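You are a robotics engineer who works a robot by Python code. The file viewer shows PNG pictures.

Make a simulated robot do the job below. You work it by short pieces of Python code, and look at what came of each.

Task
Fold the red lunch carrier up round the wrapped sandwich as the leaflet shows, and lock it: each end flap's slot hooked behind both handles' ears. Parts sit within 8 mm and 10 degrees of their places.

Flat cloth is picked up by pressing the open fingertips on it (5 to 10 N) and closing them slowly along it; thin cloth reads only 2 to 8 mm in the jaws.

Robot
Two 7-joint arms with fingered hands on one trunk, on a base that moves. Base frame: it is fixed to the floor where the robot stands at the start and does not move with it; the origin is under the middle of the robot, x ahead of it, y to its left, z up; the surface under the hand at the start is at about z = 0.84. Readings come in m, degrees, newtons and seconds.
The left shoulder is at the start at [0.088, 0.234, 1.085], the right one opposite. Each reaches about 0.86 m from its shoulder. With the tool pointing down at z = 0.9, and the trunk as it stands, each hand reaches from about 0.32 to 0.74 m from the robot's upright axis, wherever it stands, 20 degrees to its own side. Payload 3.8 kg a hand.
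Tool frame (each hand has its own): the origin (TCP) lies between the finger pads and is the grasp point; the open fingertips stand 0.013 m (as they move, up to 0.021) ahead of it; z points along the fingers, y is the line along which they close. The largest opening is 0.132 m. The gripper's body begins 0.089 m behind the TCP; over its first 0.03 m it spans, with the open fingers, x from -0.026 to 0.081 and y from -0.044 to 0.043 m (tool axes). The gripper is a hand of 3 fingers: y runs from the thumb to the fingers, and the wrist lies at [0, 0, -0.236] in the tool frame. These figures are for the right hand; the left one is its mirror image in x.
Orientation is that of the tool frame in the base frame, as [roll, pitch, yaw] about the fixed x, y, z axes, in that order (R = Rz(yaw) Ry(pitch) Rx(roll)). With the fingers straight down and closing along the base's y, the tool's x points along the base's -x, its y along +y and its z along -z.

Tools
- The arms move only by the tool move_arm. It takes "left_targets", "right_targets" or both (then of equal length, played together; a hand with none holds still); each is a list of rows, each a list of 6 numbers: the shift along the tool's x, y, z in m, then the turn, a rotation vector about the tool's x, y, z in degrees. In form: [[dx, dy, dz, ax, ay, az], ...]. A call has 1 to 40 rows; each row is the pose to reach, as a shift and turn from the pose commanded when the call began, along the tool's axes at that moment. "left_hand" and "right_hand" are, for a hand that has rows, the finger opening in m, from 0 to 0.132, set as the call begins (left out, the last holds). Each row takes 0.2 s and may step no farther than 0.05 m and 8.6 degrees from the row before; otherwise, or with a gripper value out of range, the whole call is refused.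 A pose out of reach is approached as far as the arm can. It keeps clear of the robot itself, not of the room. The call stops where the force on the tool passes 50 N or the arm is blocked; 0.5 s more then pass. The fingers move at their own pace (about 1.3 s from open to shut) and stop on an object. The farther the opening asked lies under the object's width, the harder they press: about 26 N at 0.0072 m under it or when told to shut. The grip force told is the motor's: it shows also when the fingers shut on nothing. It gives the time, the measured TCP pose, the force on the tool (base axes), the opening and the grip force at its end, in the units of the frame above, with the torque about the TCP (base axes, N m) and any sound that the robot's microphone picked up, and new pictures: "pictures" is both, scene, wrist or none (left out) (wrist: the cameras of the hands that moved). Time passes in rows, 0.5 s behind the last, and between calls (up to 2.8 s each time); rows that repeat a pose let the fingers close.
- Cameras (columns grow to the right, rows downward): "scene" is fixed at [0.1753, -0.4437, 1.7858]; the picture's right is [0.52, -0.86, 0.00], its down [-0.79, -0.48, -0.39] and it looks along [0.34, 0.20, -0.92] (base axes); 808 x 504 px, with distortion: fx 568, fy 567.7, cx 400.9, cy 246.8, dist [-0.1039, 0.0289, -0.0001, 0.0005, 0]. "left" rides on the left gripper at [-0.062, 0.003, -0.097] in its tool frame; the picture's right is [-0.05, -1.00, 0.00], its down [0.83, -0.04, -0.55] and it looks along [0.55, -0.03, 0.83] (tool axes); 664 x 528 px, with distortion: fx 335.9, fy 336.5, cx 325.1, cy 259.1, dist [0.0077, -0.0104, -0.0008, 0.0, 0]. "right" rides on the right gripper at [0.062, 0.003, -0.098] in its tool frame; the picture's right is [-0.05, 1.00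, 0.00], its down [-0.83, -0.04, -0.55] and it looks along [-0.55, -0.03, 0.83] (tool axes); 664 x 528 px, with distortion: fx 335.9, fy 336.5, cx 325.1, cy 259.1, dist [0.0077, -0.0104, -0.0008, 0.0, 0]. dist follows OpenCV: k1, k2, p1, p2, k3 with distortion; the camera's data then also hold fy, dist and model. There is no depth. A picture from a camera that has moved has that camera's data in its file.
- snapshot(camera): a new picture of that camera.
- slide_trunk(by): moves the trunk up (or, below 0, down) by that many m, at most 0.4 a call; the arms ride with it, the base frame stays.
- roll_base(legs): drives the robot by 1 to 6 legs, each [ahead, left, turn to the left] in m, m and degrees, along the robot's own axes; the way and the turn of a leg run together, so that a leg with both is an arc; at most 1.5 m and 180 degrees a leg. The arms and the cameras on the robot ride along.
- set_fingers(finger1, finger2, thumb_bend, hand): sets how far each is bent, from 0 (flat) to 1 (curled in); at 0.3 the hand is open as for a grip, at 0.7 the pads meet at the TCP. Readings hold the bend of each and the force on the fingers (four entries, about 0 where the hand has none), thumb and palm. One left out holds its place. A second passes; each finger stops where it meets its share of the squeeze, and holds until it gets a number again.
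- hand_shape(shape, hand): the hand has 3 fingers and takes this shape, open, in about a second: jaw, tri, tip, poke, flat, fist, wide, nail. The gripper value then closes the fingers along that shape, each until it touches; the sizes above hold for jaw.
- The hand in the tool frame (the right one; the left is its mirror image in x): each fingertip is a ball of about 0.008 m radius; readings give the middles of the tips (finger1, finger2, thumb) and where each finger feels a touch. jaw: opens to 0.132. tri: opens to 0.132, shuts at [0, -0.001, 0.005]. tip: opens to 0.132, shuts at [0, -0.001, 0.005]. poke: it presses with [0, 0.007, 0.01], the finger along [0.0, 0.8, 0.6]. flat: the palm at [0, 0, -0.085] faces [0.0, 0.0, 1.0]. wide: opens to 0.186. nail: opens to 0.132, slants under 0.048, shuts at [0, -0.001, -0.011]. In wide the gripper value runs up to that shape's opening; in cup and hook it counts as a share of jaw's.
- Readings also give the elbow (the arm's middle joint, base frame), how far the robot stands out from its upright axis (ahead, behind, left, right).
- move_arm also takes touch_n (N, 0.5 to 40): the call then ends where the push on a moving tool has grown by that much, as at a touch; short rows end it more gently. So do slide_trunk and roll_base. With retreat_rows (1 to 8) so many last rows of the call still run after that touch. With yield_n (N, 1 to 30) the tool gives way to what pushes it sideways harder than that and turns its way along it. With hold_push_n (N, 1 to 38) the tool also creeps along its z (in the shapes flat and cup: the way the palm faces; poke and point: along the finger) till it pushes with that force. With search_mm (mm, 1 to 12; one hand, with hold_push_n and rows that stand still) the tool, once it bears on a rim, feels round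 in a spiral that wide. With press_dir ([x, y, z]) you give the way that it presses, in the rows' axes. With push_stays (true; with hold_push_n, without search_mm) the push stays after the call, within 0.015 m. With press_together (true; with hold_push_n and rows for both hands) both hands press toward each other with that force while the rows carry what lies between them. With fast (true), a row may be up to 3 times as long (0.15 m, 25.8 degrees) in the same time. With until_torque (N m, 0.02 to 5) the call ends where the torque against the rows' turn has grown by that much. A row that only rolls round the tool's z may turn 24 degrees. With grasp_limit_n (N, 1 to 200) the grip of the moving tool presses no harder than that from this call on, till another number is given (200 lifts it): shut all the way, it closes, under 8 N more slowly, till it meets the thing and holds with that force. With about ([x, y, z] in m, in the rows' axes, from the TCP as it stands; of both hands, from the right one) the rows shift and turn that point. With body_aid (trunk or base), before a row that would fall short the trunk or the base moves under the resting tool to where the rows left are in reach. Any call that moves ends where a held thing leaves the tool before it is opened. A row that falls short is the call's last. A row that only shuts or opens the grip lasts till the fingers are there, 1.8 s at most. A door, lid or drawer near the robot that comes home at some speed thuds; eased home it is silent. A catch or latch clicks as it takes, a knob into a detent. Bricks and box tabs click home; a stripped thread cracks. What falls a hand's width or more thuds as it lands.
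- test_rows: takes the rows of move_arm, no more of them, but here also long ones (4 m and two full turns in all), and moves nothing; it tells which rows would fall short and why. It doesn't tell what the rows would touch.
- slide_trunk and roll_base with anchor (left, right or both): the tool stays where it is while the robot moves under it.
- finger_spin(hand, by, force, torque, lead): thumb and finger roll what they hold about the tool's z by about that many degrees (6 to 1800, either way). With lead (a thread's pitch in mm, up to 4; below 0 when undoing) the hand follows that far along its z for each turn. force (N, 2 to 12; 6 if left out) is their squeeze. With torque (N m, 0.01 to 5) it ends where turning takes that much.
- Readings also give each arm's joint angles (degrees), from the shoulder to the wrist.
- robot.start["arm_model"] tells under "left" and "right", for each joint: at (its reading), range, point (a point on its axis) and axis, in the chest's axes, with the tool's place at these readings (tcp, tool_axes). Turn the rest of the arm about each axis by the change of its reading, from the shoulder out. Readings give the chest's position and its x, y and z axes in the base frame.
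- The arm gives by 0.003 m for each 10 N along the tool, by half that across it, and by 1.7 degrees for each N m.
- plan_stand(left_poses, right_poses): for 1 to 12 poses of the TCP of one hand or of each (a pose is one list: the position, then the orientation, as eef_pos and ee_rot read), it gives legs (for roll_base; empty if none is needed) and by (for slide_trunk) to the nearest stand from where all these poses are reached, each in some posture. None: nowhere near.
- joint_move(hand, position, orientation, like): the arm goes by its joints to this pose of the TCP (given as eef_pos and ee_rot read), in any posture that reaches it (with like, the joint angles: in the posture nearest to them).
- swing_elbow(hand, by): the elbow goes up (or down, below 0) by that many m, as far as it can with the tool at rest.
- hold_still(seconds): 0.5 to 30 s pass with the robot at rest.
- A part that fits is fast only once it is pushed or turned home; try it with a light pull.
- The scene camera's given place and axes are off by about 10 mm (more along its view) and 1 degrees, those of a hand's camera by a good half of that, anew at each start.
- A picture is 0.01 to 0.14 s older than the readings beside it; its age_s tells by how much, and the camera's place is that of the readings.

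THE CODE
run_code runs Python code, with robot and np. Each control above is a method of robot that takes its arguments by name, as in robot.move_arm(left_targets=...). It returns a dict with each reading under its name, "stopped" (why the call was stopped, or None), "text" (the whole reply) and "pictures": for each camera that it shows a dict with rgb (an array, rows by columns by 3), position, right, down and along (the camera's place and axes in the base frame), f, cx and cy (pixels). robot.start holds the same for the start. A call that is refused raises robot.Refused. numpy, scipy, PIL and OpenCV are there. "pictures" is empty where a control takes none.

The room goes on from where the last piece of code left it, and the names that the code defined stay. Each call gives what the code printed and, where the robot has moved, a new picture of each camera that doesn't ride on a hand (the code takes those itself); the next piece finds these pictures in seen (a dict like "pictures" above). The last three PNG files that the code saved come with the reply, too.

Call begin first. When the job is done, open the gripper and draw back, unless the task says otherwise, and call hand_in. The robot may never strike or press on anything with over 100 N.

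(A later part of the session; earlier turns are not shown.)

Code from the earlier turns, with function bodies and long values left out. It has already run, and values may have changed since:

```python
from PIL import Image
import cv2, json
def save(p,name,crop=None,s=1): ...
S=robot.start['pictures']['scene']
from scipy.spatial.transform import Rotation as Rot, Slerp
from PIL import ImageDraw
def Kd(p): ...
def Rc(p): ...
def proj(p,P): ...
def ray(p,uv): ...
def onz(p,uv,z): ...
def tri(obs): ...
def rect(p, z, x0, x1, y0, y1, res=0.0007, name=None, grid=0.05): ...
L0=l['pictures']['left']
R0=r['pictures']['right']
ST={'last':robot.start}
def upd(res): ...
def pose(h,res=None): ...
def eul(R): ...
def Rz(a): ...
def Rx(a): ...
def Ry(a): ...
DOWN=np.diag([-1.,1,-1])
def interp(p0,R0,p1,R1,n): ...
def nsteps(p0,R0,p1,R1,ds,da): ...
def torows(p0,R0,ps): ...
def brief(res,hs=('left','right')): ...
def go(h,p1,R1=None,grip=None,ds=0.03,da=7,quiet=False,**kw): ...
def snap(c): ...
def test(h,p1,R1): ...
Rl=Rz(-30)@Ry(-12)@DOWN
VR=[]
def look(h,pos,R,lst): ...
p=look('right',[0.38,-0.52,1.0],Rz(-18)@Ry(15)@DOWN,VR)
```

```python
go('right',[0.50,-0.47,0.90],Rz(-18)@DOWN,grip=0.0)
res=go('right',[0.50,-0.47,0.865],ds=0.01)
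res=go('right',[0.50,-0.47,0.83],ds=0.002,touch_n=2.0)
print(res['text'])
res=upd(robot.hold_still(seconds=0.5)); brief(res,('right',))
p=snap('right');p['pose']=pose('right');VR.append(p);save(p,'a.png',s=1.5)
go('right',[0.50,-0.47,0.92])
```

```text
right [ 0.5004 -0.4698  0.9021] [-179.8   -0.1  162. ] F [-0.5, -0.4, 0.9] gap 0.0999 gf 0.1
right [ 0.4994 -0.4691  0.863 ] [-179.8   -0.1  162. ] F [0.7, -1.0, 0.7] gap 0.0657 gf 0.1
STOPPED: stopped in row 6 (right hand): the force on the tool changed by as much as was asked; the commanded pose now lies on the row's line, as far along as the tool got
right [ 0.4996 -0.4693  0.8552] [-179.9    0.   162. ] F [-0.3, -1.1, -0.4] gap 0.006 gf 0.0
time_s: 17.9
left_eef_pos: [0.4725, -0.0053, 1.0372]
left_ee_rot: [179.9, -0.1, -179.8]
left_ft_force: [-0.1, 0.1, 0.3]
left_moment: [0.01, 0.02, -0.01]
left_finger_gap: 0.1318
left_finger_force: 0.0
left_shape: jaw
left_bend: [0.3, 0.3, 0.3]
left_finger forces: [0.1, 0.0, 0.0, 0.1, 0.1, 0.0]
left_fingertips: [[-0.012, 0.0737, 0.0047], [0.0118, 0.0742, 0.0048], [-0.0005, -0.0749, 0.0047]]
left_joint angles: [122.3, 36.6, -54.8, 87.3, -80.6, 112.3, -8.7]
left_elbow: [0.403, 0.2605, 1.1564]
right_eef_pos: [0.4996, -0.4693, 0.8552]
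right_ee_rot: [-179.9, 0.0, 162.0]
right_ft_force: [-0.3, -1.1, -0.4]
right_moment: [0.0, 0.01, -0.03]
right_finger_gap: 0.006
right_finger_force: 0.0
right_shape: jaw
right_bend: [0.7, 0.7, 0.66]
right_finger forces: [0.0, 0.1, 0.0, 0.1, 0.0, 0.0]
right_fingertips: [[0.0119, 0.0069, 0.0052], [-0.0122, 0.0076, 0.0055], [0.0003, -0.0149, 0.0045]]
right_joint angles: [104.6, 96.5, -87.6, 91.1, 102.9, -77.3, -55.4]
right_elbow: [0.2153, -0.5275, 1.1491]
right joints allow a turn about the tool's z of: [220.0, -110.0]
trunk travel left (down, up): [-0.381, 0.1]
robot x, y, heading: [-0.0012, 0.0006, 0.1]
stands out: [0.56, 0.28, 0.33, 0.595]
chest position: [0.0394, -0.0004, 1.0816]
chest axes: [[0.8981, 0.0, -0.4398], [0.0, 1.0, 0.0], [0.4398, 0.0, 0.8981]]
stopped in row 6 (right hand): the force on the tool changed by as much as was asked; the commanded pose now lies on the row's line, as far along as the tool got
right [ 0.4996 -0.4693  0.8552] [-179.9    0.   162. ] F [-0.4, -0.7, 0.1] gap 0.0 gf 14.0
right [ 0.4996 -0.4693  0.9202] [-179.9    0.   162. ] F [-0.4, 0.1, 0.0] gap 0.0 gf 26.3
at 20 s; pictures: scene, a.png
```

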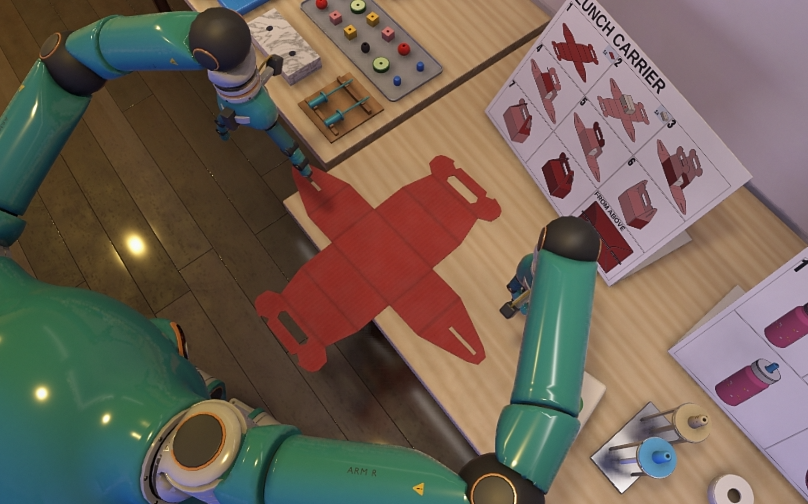

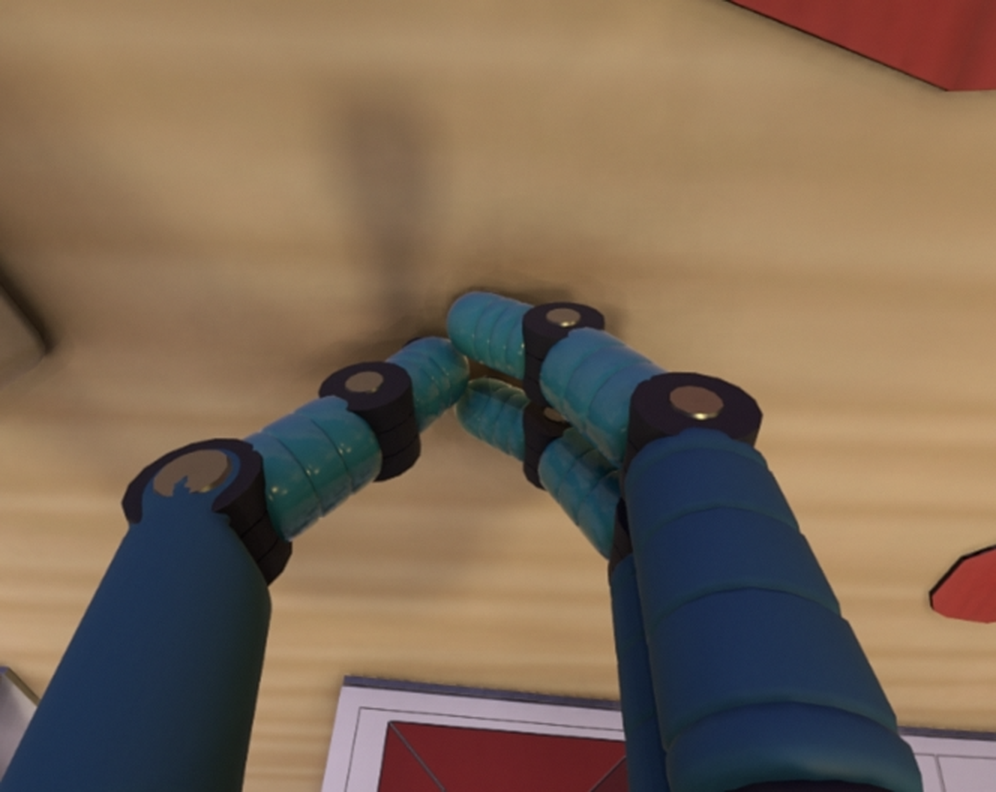

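```python
res=go('right',[0.50,-0.47,0.865],ds=0.015)
res=go('right',[0.50,-0.47,0.84],ds=0.001,touch_n=2.5)
res=upd(robot.hold_still(seconds=0.5)); brief(res,('right',)); print(res['right_fingertips'],res['right_finger forces'])
go('right',[0.50,-0.47,0.95],grip=0.132)
```

```text
right [ 0.5022 -0.4692  0.8634] [-179.8   -0.1  162.1] F [-0.8, -0.5, -0.2] gap 0.0 gf 26.5
STOPPED: stopped in row 16 (right hand): the force on the tool changed by as much as was asked; the commanded pose now lies on the row's line, as far along as the tool got
right [ 0.4998 -0.4717  0.851 ] [-179.9    0.   162. ] F [-1.2, -0.6, 0.5] gap 0.0 gf 26.3
right [ 0.4998 -0.4718  0.8523] [-179.9    0.   162. ] F [-0.4, 0.2, -0.2] gap 0.0 gf 26.2
[[0.0123, -0.0001, 0.0028], [-0.0115, 0.0001, 0.0031], [-0.0001, -0.0035, 0.0016]] [0.0, 0.0, 0.0, 0.0, 0.1, 0.1]
right [ 0.4992 -0.4708  0.9503] [-179.9    0.   162. ] F [0.0, 0.4, -0.3] gap 0.1318 gf 0.1
at 26 s; pictures: scene
```

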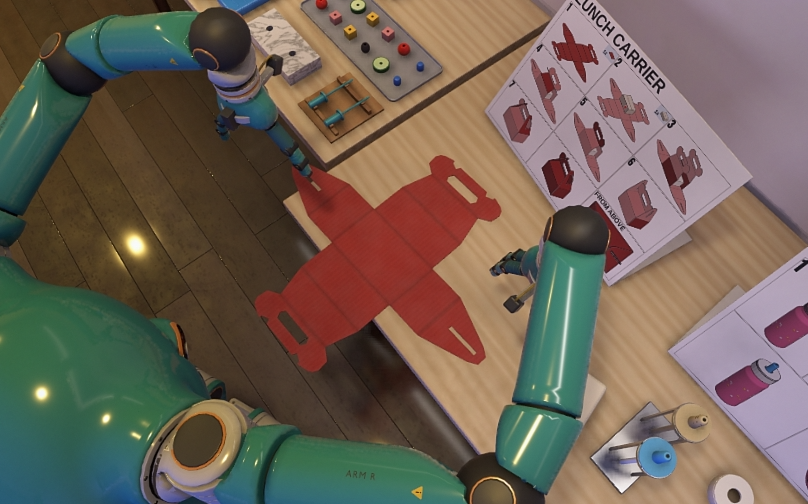

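```python
ZT=0.840
class Fr:
    # X: away from the robot (across box), Y: to the left (along box), Z up from table
    def __init__(s,x,y,a): s.o=np.array([x,y,ZT]); s.a=a; s.R=Rz(a)
    def w(s,P): return np.array(P,float)@s.R.T+s.o
    def l(s,P): return (np.array(P,float)-s.o)@s.R
B=Fr(0.476,-0.210,-17.7)
def rectB(p,F,z,x0,x1,y0,y1,res=0.0005,name=None,grid=0.02):
    xs=np.arange(x1,x0,-res);ys=np.arange(y1,y0,-res)
    X,Y=np.meshgrid(xs,ys,indexing='ij')
    uv=proj(p,F.w(np.c_[X.ravel(),Y.ravel(),np.full(X.size,z)])).astype(np.float32)
    im=cv2.remap(np.asarray(p['rgb']).astype(np.uint8),uv[:,0].reshape(X.shape),uv[:,1].reshape(X.shape),cv2.INTER_CUBIC)
    I=Image.fromarray(im);D=ImageDraw.Draw(I,'RGBA')
    for x in np.arange(np.ceil(x0/grid)*grid,x1,grid):
        v=(x1-x)/res;D.line([(0,v),(I.width,v)],fill=(255,255,255,50));D.text((2,v),'%d'%round(x*1000),fill=(255,255,0))
    for y in np.arange(np.ceil(y0/grid)*grid,y1,grid):
        u=(y1-y)/res;D.line([(u,0),(u,I.height)],fill=(255,255,255,50));D.text((u+2,2),'%d'%round(y*1000),fill=(255,255,0))
    if name:I.save(name)
    return I
rectB(VR[0],B,0.002,-0.06,0.26,-0.27,0.12,res=0.0003,name='a.png')
rectB(VR[1],B,0.002,-0.26,0.26,-0.27,0.27,res=0.0005,name='b.png')
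```

```text
at 26 s; pictures: a.png, b.png
```

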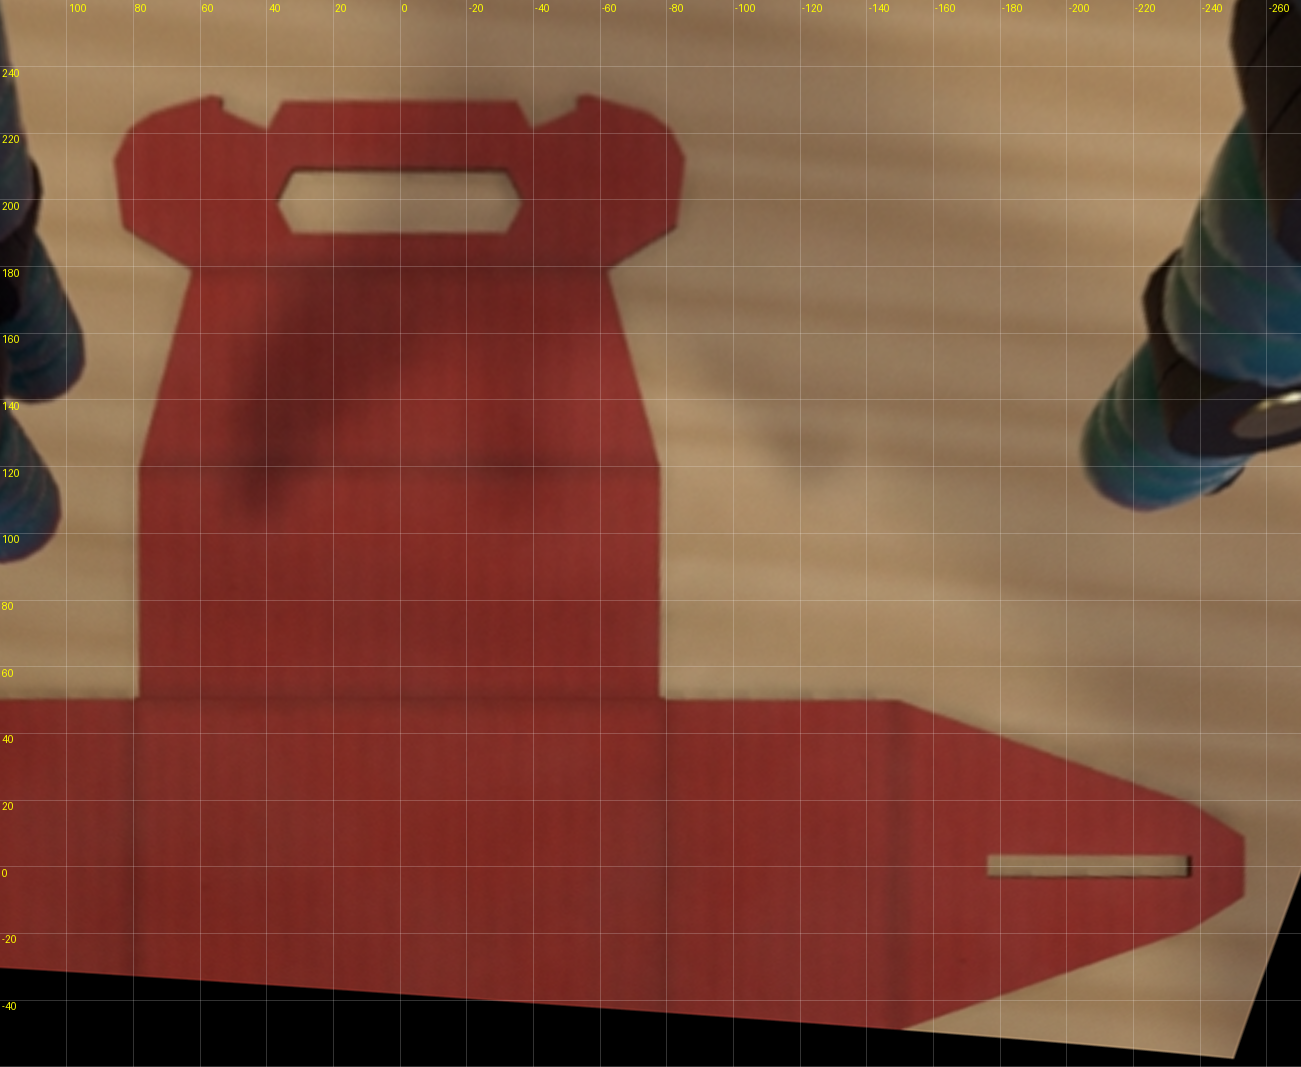

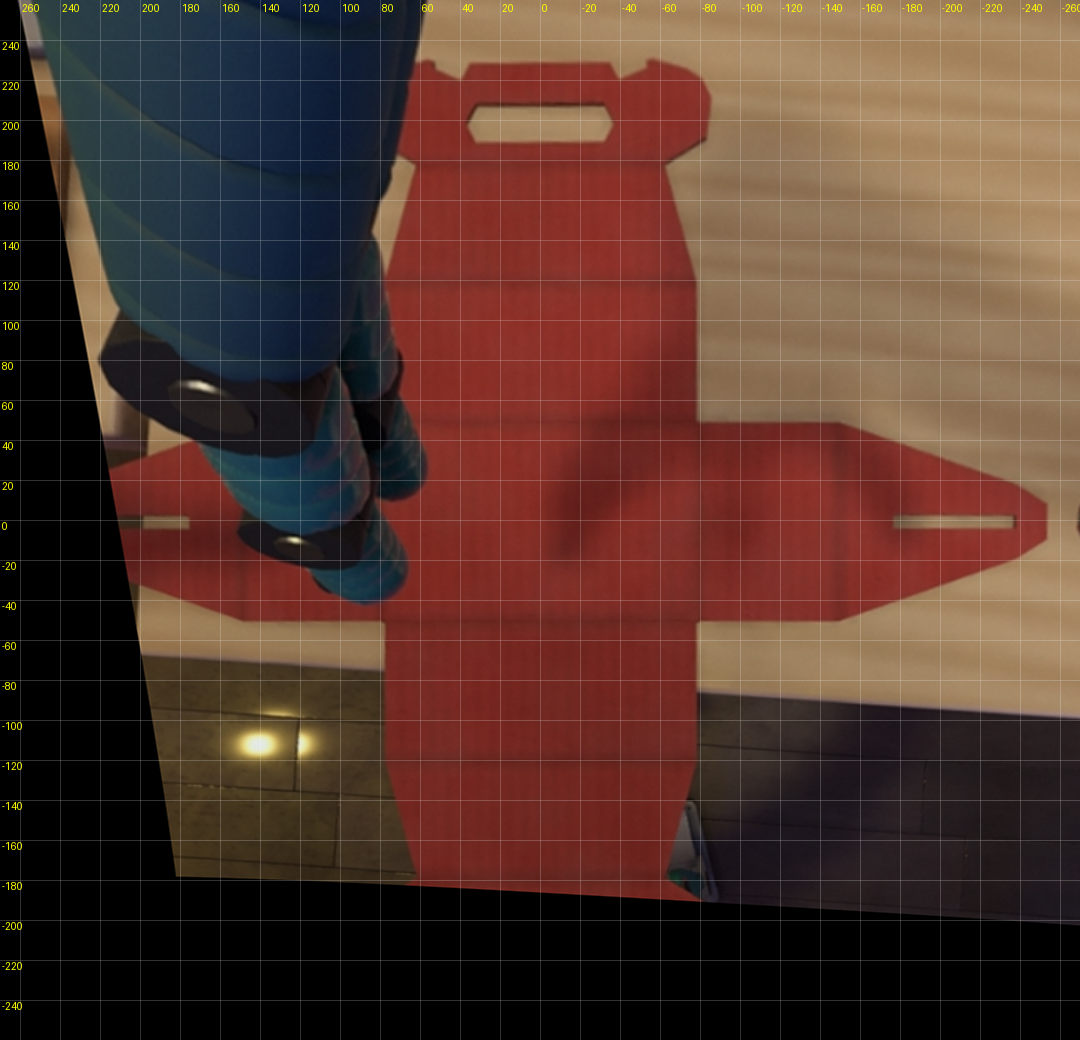

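```python
p=look('right',[0.39,-0.60,0.98],Rz(-3)@DOWN,VR); save(p,'a.png',s=1.5)
p=look('right',[0.40,-0.47,0.95],Rz(-80)@DOWN,VR); save(p,'b.png',s=1.5)
```

```text
right [ 0.391  -0.5994  0.9783] [179.9   0.1 177. ] F [0.3, -0.2, 0.1] gap 0.1319 gf 0.0
right [ 0.401  -0.4699  0.9503] [-179.9    0.2   99.8] F [0.4, 1.0, -0.1] gap 0.1319 gf 0.0
at 32 s; pictures: scene, a.png, b.png
```

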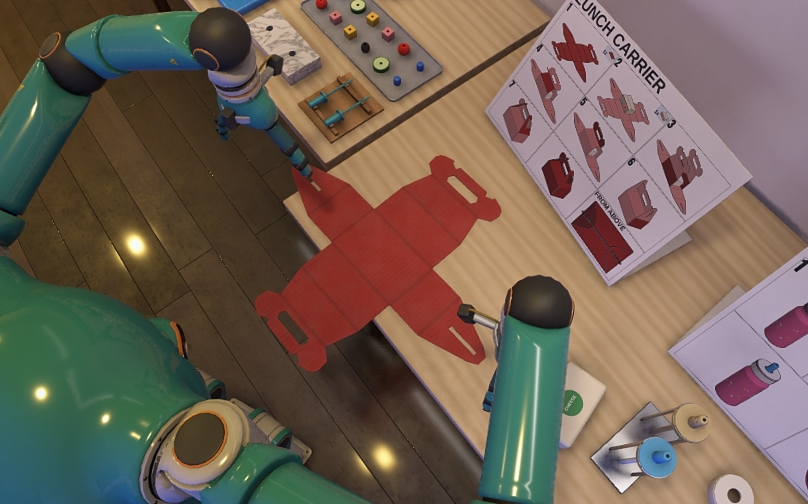

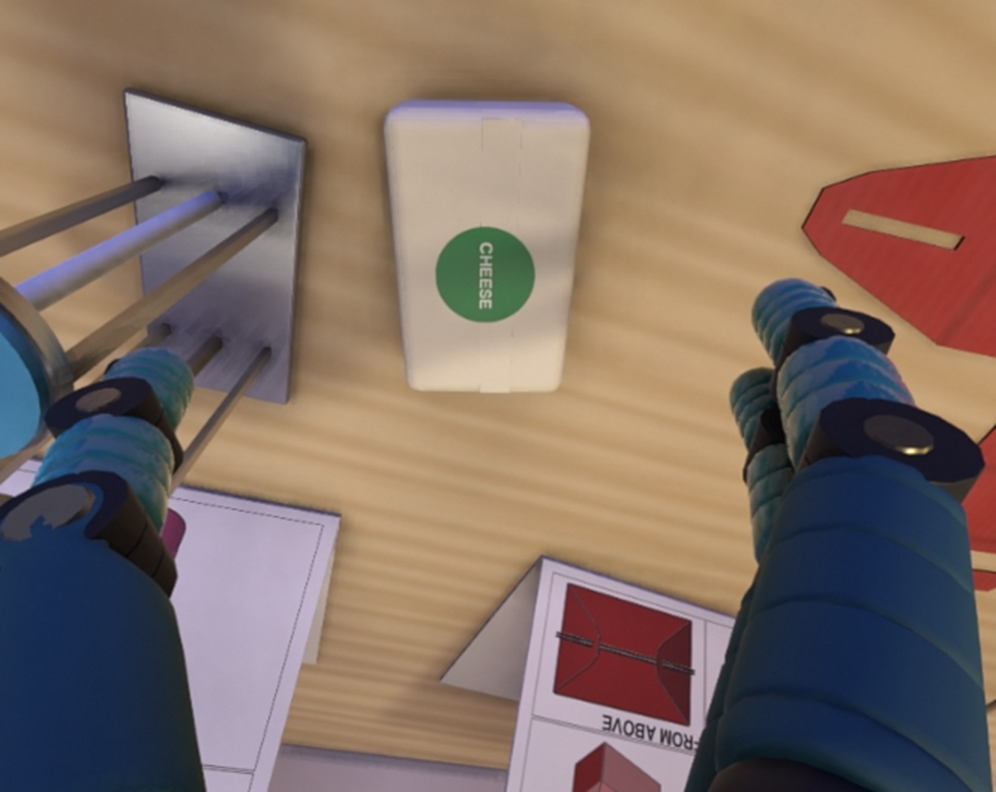

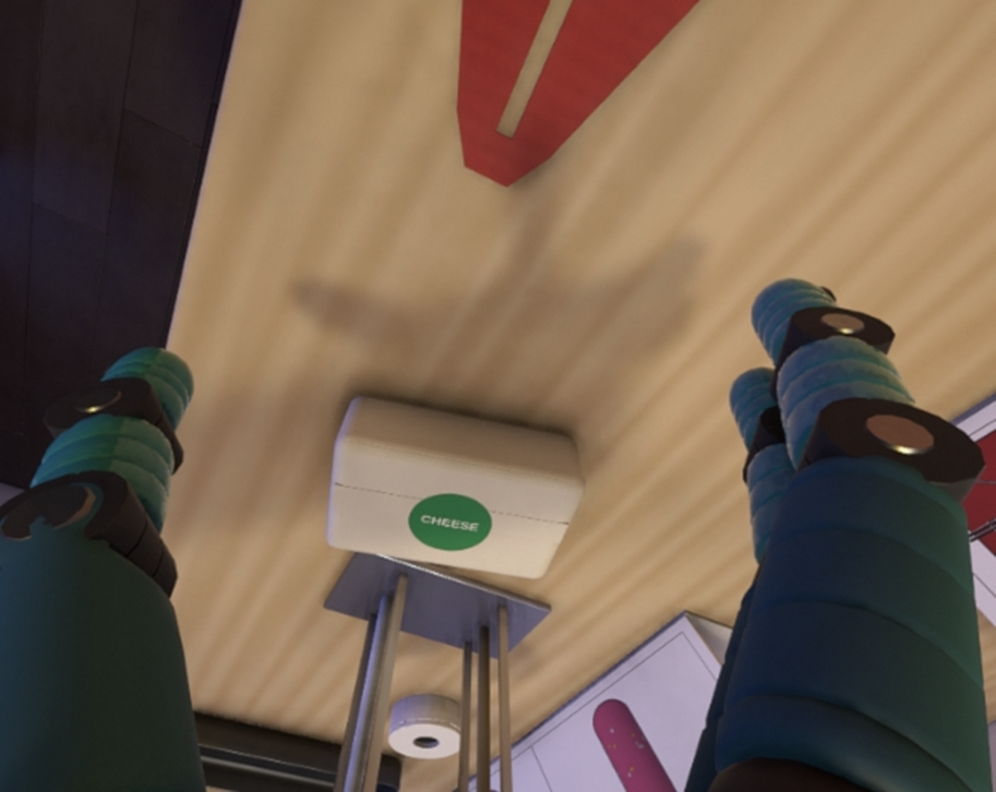

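```python
def green(p):
    a=np.asarray(p['rgb']).astype(float); m=((a[...,1]>a[...,0]*1.3)&(a[...,1]>a[...,2]*1.15)&(a[...,1]>70)).astype(np.uint8)
    n,lab,st,c=cv2.connectedComponentsWithStats(m); return [(st[i,4],st[i,0]+st[i,2]/2-.5,st[i,1]+st[i,3]/2-.5) for i in range(1,n) if st[i,4]>200]
for i in (2,4,5): print(i,green(VR[i]))
X,e=tri([(VR[2],np.array([347,399])/1.5-.5),(VR[4],np.array([485.5,274.5])/1.5-.5),(VR[5],np.array([450,521.5])/1.5-.5)]); print(X,e)
rect(VR[4],X[2],0.32,0.52,-0.72,-0.5,res=0.0003,name='a.png',grid=0.02)
A=Image.fromarray(S['rgb']).crop((500,330,808,504)).resize((924,522)); Bq=Image.fromarray(seen['scene']['rgb']).crop((500,330,808,504)).resize((924,522))
I=Image.new('RGB',(924,1044));I.paste(A,(0,0));I.paste(Bq,(0,522));I.save('b.png')
print(onz(VR[4],np.array([[305,140],[125,90],[289,402]])/1.5,0.845))
for z in (0.92,0.95,0.98,1.0): print(z,onz(S,[[656,457],[692,422]],z), proj(VR[4],onz(S,[[656,457]],z))*1.5)
```

```text
2 [(np.int32(1863), np.float64(231.0), np.float64(266.0))]
4 [(np.int32(2752), np.float64(323.0), np.float64(182.5))]
5 [(np.int32(1411), np.float64(299.5), np.float64(348.0))]
[ 0.3993 -0.5994  0.8831] [array([ 0.8, -1.5]), array([ 0.3, -5.2]), array([4.5, 3.3])]
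[[ 0.352  -0.6695  0.845 ]
 [ 0.3271 -0.7349  0.845 ]
 [ 0.48   -0.7187  0.845 ]]
0.92 [[ 0.3973 -0.7486  0.92  ]
 [ 0.4723 -0.7781  0.92  ]] [[ 59.699  340.7567]]
0.95 [[ 0.3896 -0.7381  0.95  ]
 [ 0.462  -0.7666  0.95  ]] [[  6.881  363.4604]]
0.98 [[ 0.3819 -0.7275  0.98  ]
 [ 0.4517 -0.755   0.98  ]] [[-71.2956 397.5723]]
1.0 [[ 0.3768 -0.7205  1.    ]
 [ 0.4449 -0.7472  1.    ]] [[-146.8274  431.4451]]
at 32 s; pictures: a.png, b.png
```

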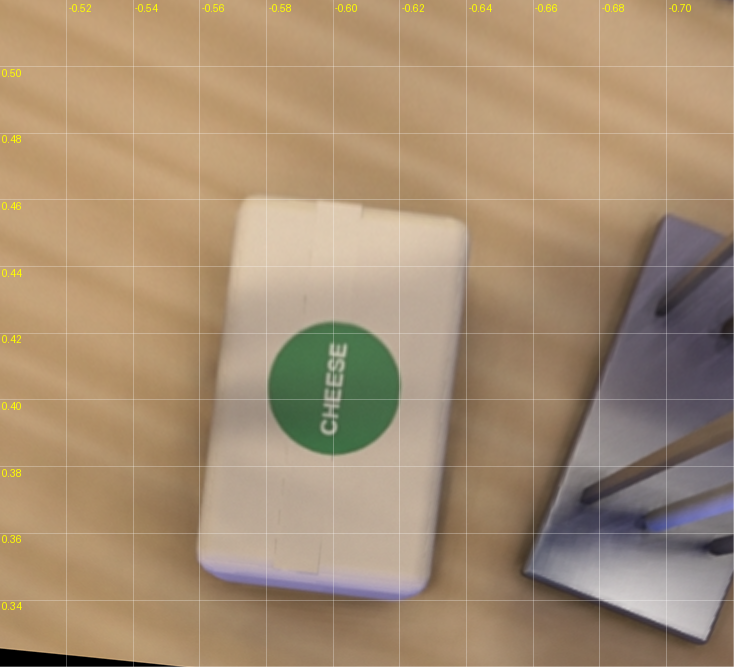

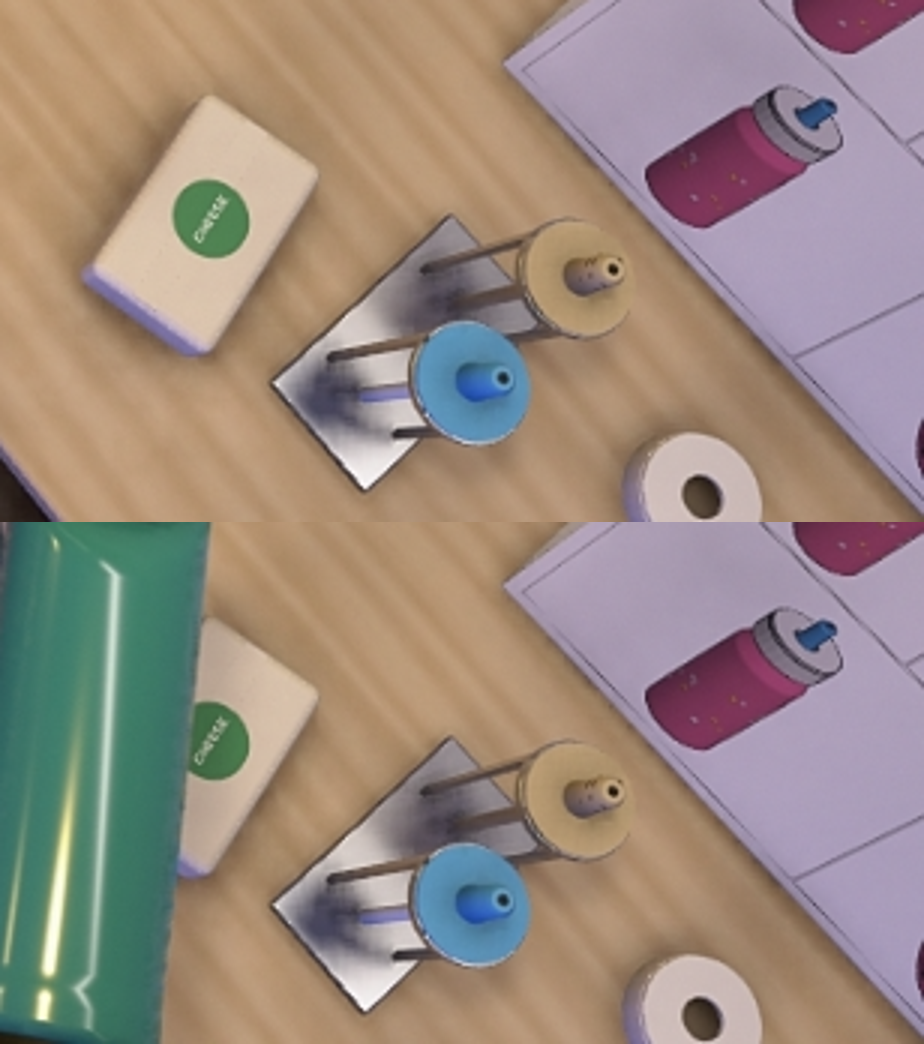

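```python
L0['pose']=pose('left',robot.start); R0['pose']=pose('right',robot.start)
VL=[L0]
p=look('left',[0.50,-0.10,1.0],Rz(60)@DOWN,VL); save(p,'a.png')
p=look('left',[0.44,-0.16,1.0],Rz(140)@Ry(0)@DOWN,VL); save(p,'b.png')
p=look('left',[0.48,-0.06,0.95],Rz(100)@Ry(10)@DOWN,VL); save(p,'c.png')
print(ST['last']['left_joint angles'])
```

```text
left [ 0.5019 -0.0989  1.0011] [-179.9    0.2 -120.3] F [-0.3, -0.3, -0.3] gap 0.1318 gf 0.1
left [ 0.4393 -0.1607  1.    ] [-179.8    0.   -40. ] F [-1.4, -0.2, -0.4] gap 0.1318 gf 0.0
left [ 0.4781 -0.0627  0.9517] [-179.6  -10.2  -79.9] F [-0.2, -0.7, -1.2] gap 0.1318 gf 0.1
[126.6, 39.4, -77.2, 92.9, -76.3, 80.9, 91.7]
at 40 s; pictures: scene, a.png, b.png, c.png
```

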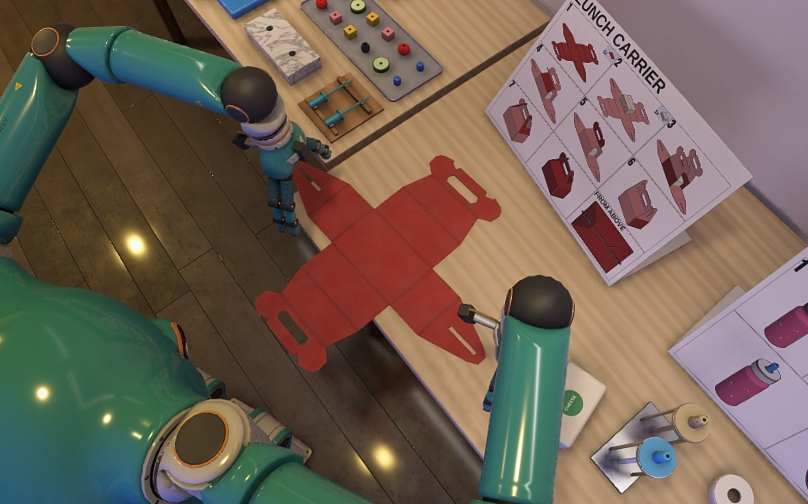

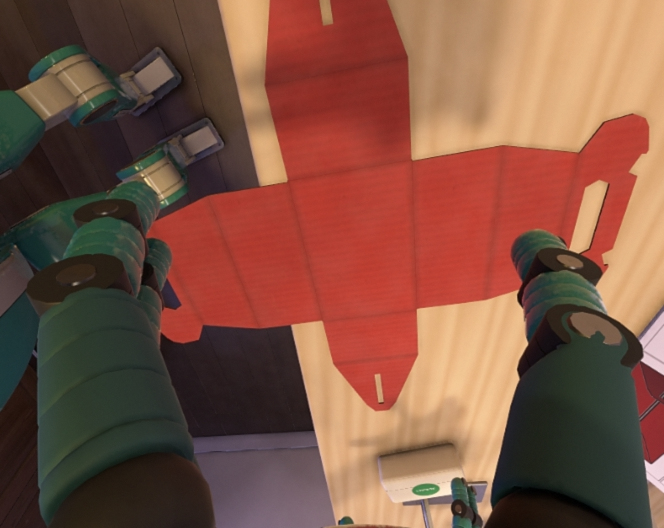

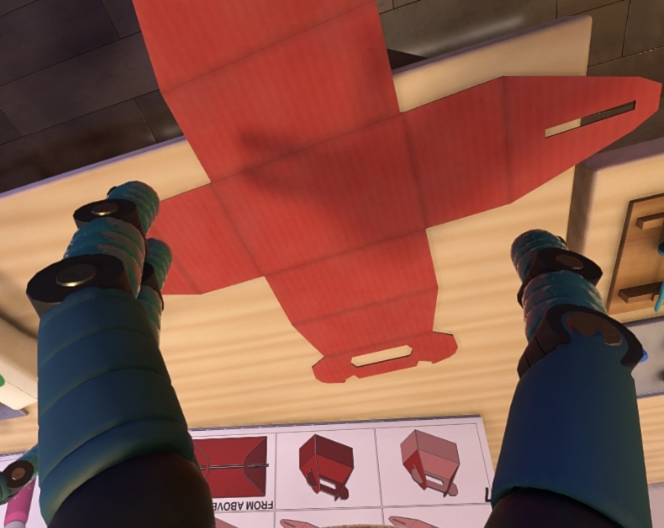

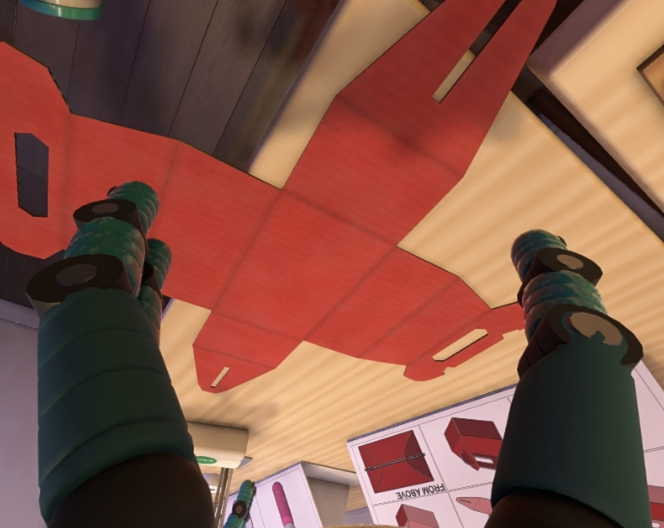

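```python
from scipy.optimize import least_squares
from scipy.ndimage import map_coordinates
# panel outlines: (s along chain from own hinge, t across), mm
WALL=[(0,-78),(70,-78),(70,78),(0,78)]
ROOF=[(0,-78),(59,-62.5),(59,62.5),(0,78)]
hh=[(0,62.5),(12.5,83),(33,85.5),(43,81),(47,74),(52.5,57),(51.5,53),(48,53.5),(42,39.5),(50.5,35)]
HAND=[(s,-t) for s,t in hh]+hh[::-1]
HOLE=[(11,-32),(20,-36.5),(30,-32),(30,32),(20,36.5),(11,32)]
EW=[(0,-49.5),(70,-49.5),(70,49.5),(0,49.5)]
FL=[(0,-49.5),(87,-19),(103,-9),(103,9),(87,19),(0,49.5)]
SLOT=[(26,-3.2),(87.5,-3.2),(87.5,3.2),(26,3.2)]
ZH=0.001
def chain(side,ang):
    # returns list of (origin, dir, across) in box frame; ang = crease angles (deg, + = inward/up)
    out={'far':(1,0),'near':(-1,0),'L':(0,1),'R':(0,-1)}[side]
    o=np.array([out[0],out[1],0.]); t=np.cross([0,0,1.],o)
    lens=[.070,.059,.051] if side in('far','near') else [.070,.103]
    p=o*(0.05 if side in('far','near') else 0.08)+[0,0,ZH]; a=0;res=[]
    for l_,da in zip(lens,ang):
        a+=da; d=o*np.cos(np.radians(a))+np.array([0,0,1.])*np.sin(np.radians(a)); res.append((p,d,t)); p=p+d*l_
    return res
FLAT={'far':[0,0,0],'near':[0,0,0],'L':[0,0],'R':[0,0]}
def polys(A):
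    out=[]
    for side,ang in A.items():
        ch=chain(side,ang)
        shp=[(0,WALL),(1,ROOF),(2,HAND),(2,HOLE)] if len(ch)==3 else [(0,EW),(1,FL),(1,SLOT)]
        for k,(i,sh) in enumerate(shp):
            p,d,t=ch[i]; out.append((side,k,np.array([p+d*s/1e3+t*u/1e3 for s,u in sh])))
    return out
def edges(A,step=0.006):
    E=[]
    for side,k,P in polys(A):
        n=len(P); long_=side in('far','near')
        for i in range(n):
            a,b=P[i],P[(i+1)%n]
            if k==0 and i in(1,3):continue
            if long_ and k==1 and i in(1,3):continue
            if ((long_ and k==2) or (not long_ and k==1)) and i==n-1:continue
            L=np.linalg.norm(b-a)
            if L<0.008: continue
            m=max(1,int(L/step))
            for f in (np.arange(m)+.5)/m:
                if min(f,1-f)*L>0.002: E.append((a+(b-a)*f,(b-a)/L))
    return np.array([e[0] for e in E]),np.array([e[1] for e in E])
CAL={'left':np.zeros(6),'right':np.zeros(6),'scene':np.zeros(6)}
def corr(p,c):
    q=dict(p); R=Rc(p); U,_,Vt=np.linalg.svd(R);R=U@Vt
    q['position']=np.array(p['position'])+R.T@c[:3]
    R2=Rot.from_rotvec(c[3:]).as_matrix()@R
    q['right'],q['down'],q['along']=R2; return q
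def redness(p):
    a=cv2.GaussianBlur(np.asarray(p['rgb']).astype(np.float32),(0,0),0.7); return a
def measure(p,Pw,Tw,rng=7):
    a=redness(p); uv=proj(p,Pw); t=proj(p,Pw+Tw*0.001)-uv; t/=np.linalg.norm(t,axis=1,keepdims=True)+1e-9
    n=np.c_[-t[:,1],t[:,0]]; s=np.arange(-rng-3,rng+3.01,0.25); H,W=a.shape[:2]; out=[]
    for i in range(len(uv)):
        if not(12<uv[i,0]<W-12 and 12<uv[i,1]<H-12):continue
        q=uv[i]+s[:,None]*n[i]
        c=np.stack([map_coordinates(a[...,k],[q[:,1],q[:,0]],order=1,mode='nearest') for k in range(3)],1)
        r=(c[:,0]-c[:,1])/(c.sum(1)+15); m=r>0.24
        ch=np.nonzero(m[1:]!=m[:-1])[0]; ch=ch[(ch>=12)&(ch<len(s)-13)]
        if len(ch)!=1: continue
        j=ch[0]; A_,B_=c[j-10],c[j+11]; o=B_ if m[j] else A_
        if o[1]>o[0]*1.05 or o[2]>o[0]*1.25: continue
        f=((c-A_)@(B_-A_))/((B_-A_)@(B_-A_)); seg=f[j-10:j+12]; k=np.nonzero(seg>0.5)[0]
        if len(k)==0 or k[0]==0: continue
        k=k[0]; sj=s[j-10+k-1]+0.25*(0.5-seg[k-1])/(seg[k]-seg[k-1])
        out.append((i,*(uv[i]+sj*n[i]),*n[i]))
    return np.array(out).reshape(-1,5)
views=[('right',v) for v in [R0]+VR]+[('left',v) for v in VL]+[('scene',S),('scene',seen['scene'])]
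EP,ET=edges(FLAT)
x=np.r_[0.476,-0.21,-17.7,1.0,np.zeros(18)]
idx={'right':4,'left':10,'scene':16}
def PW(x): return Fr(*x[:3]).w(EP*[x[3],x[3],1])
for it,rng in enumerate((9,7,4,3)):
    M=[measure(corr(v,x[idx[c]:idx[c]+6]),PW(x),ET@Rz(x[2]).T,rng) for c,v in views]
    def f(x):
        r=[];P=PW(x)
        for (c,v),m in zip(views,M):
            if len(m): r.append(((proj(corr(v,x[idx[c]:idx[c]+6]),P[m[:,0].astype(int)])-m[:,1:3])*m[:,3:5]).sum(1))
        r.append(x[4:]/np.r_[np.tile([.005]*3+[.01]*3,2),[.012]*3+[.02]*3])
        return np.concatenate(r)
    o=least_squares(f,x,loss='soft_l1',f_scale=0.7,x_scale=np.r_[.001,.001,.1,.01,np.tile([.001]*3+[.002]*3,3)]); x=o.x
    print([len(m) for m in M],np.median(abs(o.fun)),x[:4])
for c in idx: CAL[c]=x[idx[c]:idx[c]+6].copy(); print(c,CAL[c][:3]*1e3,np.degrees(CAL[c][3:]))
B=Fr(*x[:3])
```

```text
[226, 196, 219, 62, 15, 48, 23, 145, 247, 110, 172, 221, 263] 0.4652102790287165 [  0.4748  -0.2037 -17.3867   1.0032]
[245, 199, 238, 72, 16, 58, 36, 161, 247, 229, 276, 286, 324] 0.36424513633086797 [  0.4748  -0.2034 -17.4035   1.0021]
[262, 200, 247, 75, 14, 58, 36, 161, 266, 236, 293, 312, 344] 0.34787967011063836 [  0.4748  -0.2034 -17.4038   1.0022]
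[260, 200, 244, 74, 11, 57, 34, 161, 264, 237, 291, 322, 358] 0.34078899741069923 [  0.4747  -0.2034 -17.4157   1.0025]
right [ 2.6386 -0.9289 -1.7641] [-0.4082 -0.643   0.1899]
left [-6.7486  0.9704 -7.1533] [0.0728 0.158  0.0077]
scene [-14.0672   1.3882   8.0406] [ 0.297   0.0882 -0.2826]
at 40 s; pictures: none, as the robot has not moved
```

```python
def cs(c):
    p=corr(snap(c),CAL[c]); p['cam']=c; p['st']=ST['last']; return p
def tipsw(h,res=None):
    res=res or ST['last']; p,R=pose(h,res); return p+np.array(res[h+'_fingertips'])@R.T
def overlay(p,A=None,F=None,name=None,s=1.5,crop=None,tips=True,pts=None,flip=False):
    F=F or B
    I=Image.fromarray(np.asarray(p['rgb']).astype(np.uint8)); I=I.resize((int(I.width*s),int(I.height*s)),Image.LANCZOS); D=ImageDraw.Draw(I,'RGBA')
    def sc(uv): return (uv+.5)*s-.5
    if A:
        for side,k,P in polys(A):
            Q=F.w(P)
            for i in range(len(Q)):
                seg=np.linspace(Q[i],Q[(i+1)%len(Q)],5); uv=proj(p,seg)
                if (uv>-900).all(): D.line([tuple(v) for v in sc(uv)],fill=(0,255,255,200),width=1)
    if tips and 'st' in p:
        for h in('left','right'):
            for t in tipsw(h,p['st']):
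                v=t-p['position'];v/=np.linalg.norm(v);e1=np.cross(v,[.3,.5,.8]);e1/=np.linalg.norm(e1);e2=np.cross(v,e1)
                th=np.linspace(0,6.283,20)[:,None]; uv=proj(p,t+0.008*(np.cos(th)*e1+np.sin(th)*e2))
                if (uv>-900).all(): D.line([tuple(v) for v in sc(uv)],fill=(255,255,0,200),width=1)
    if pts is not None:
        for u,v in sc(proj(p,pts)): D.ellipse([u-3,v-3,u+3,v+3],outline=(0,255,0,255))
    if crop: I=I.crop([int(c*s) for c in crop])
    if flip: I=I.rotate(180)
    if name: I.save(name)
    return I
overlay(cs('left'),FLAT,name='a.png');overlay(cs('right'),FLAT,name='b.png');overlay(cs('scene'),FLAT,name='c.png',s=2.5,crop=(200,80,620,440))
X,e=tri([(corr(VR[2],CAL['right']),[231,266]),(corr(VR[4],CAL['right']),[323,182.5]),(corr(VR[5],CAL['right']),[299.5,348])]); print(X,e)
```

```text
[ 0.4007 -0.5952  0.8812] [array([0.4, 0.3]), array([-0.3,  0.1]), array([-0.5, -0.1])]
at 40 s; pictures: a.png, b.png, c.png
```

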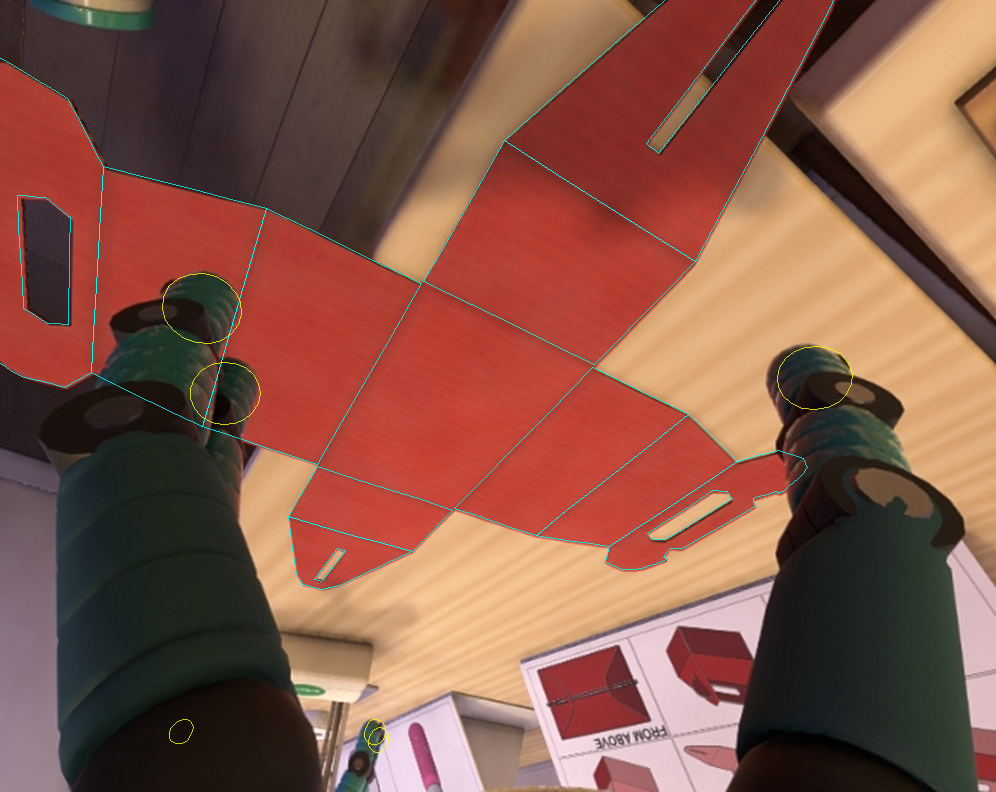

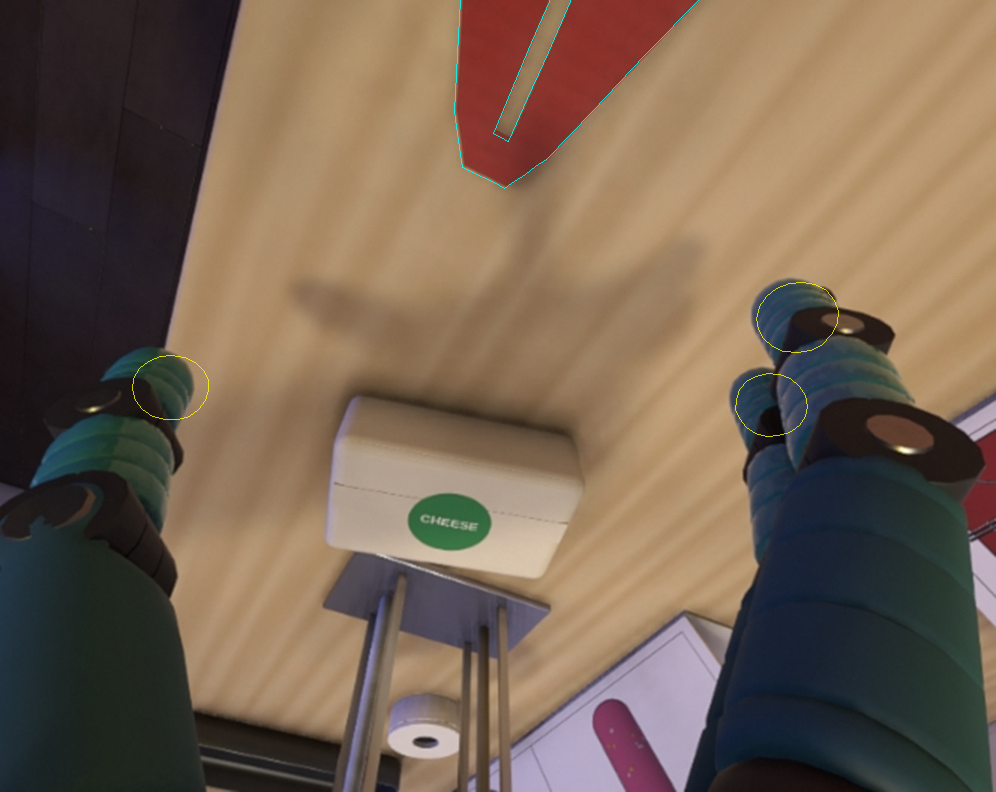

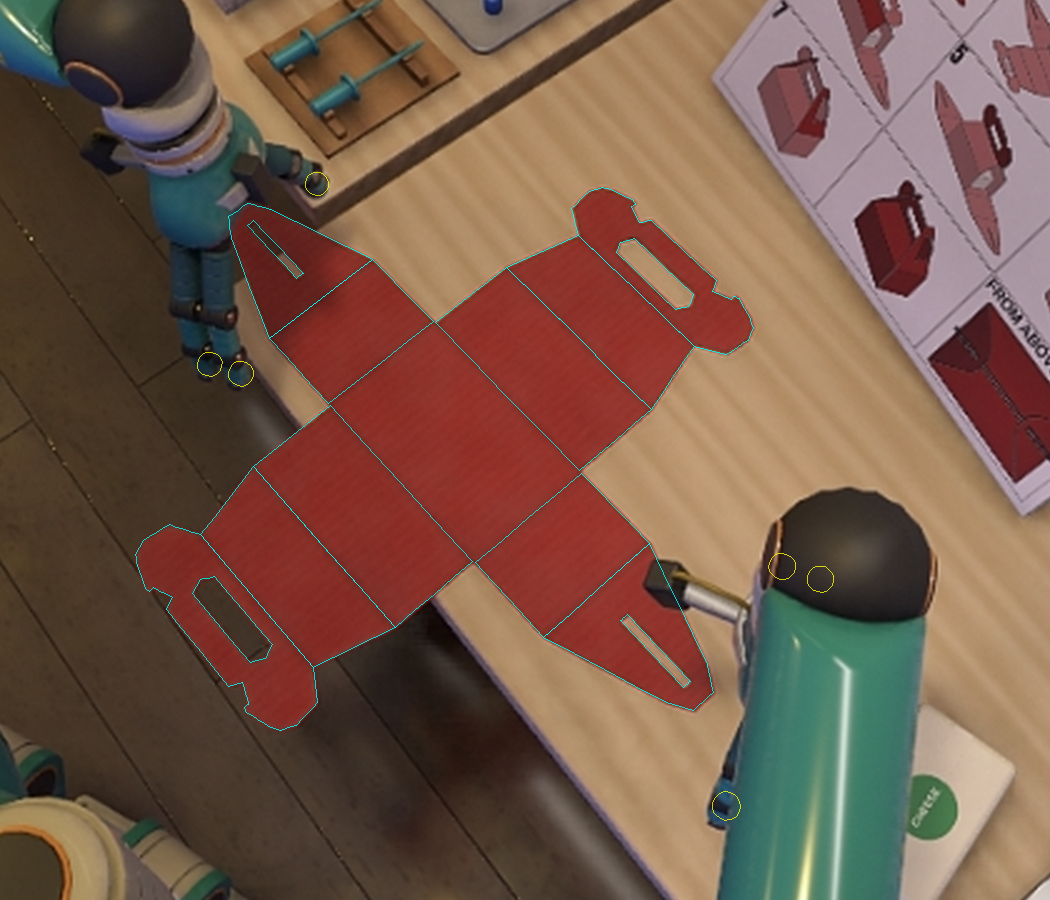

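```python
go('left',[0.46,0.08,1.03],Rz(80)@DOWN)
rect(corr(VR[4],CAL['right']),0.879,0.32,0.52,-0.72,-0.5,res=0.0003,name='a.png',grid=0.02)
go('right',[0.40,-0.52,0.96],Rz(-6)@DOWN,grip=0.095)
go('right',[0.4007,-0.5952,0.93],Rz(-6)@DOWN,ds=0.015)
overlay(cs('right'),FLAT,name='b.png')
test('right',B.w([0,0,0.05]),Rz(B.a-90)@DOWN)
```

```text
left [0.4617 0.0828 1.0293] [-179.8   -0.2  -99.8] F [0.5, 0.1, -0.4] gap 0.1318 gf 0.0
right [ 0.3992 -0.5206  0.9589] [-179.9    0.1  174.4] F [-0.2, 0.2, -0.9] gap 0.0948 gf 0.1
right [ 0.3989 -0.595   0.9318] [179.8   0.  173.7] F [-0.4, -1.2, 0.3] gap 0.0948 gf 0.1
every row is in reach
right fingertips at the last pose, as now bent (base frame): [[0.532, -0.208, 0.883], [0.525, -0.231, 0.883], [0.421, -0.186, 0.885]]
at 46 s; pictures: scene, a.png, b.png
```

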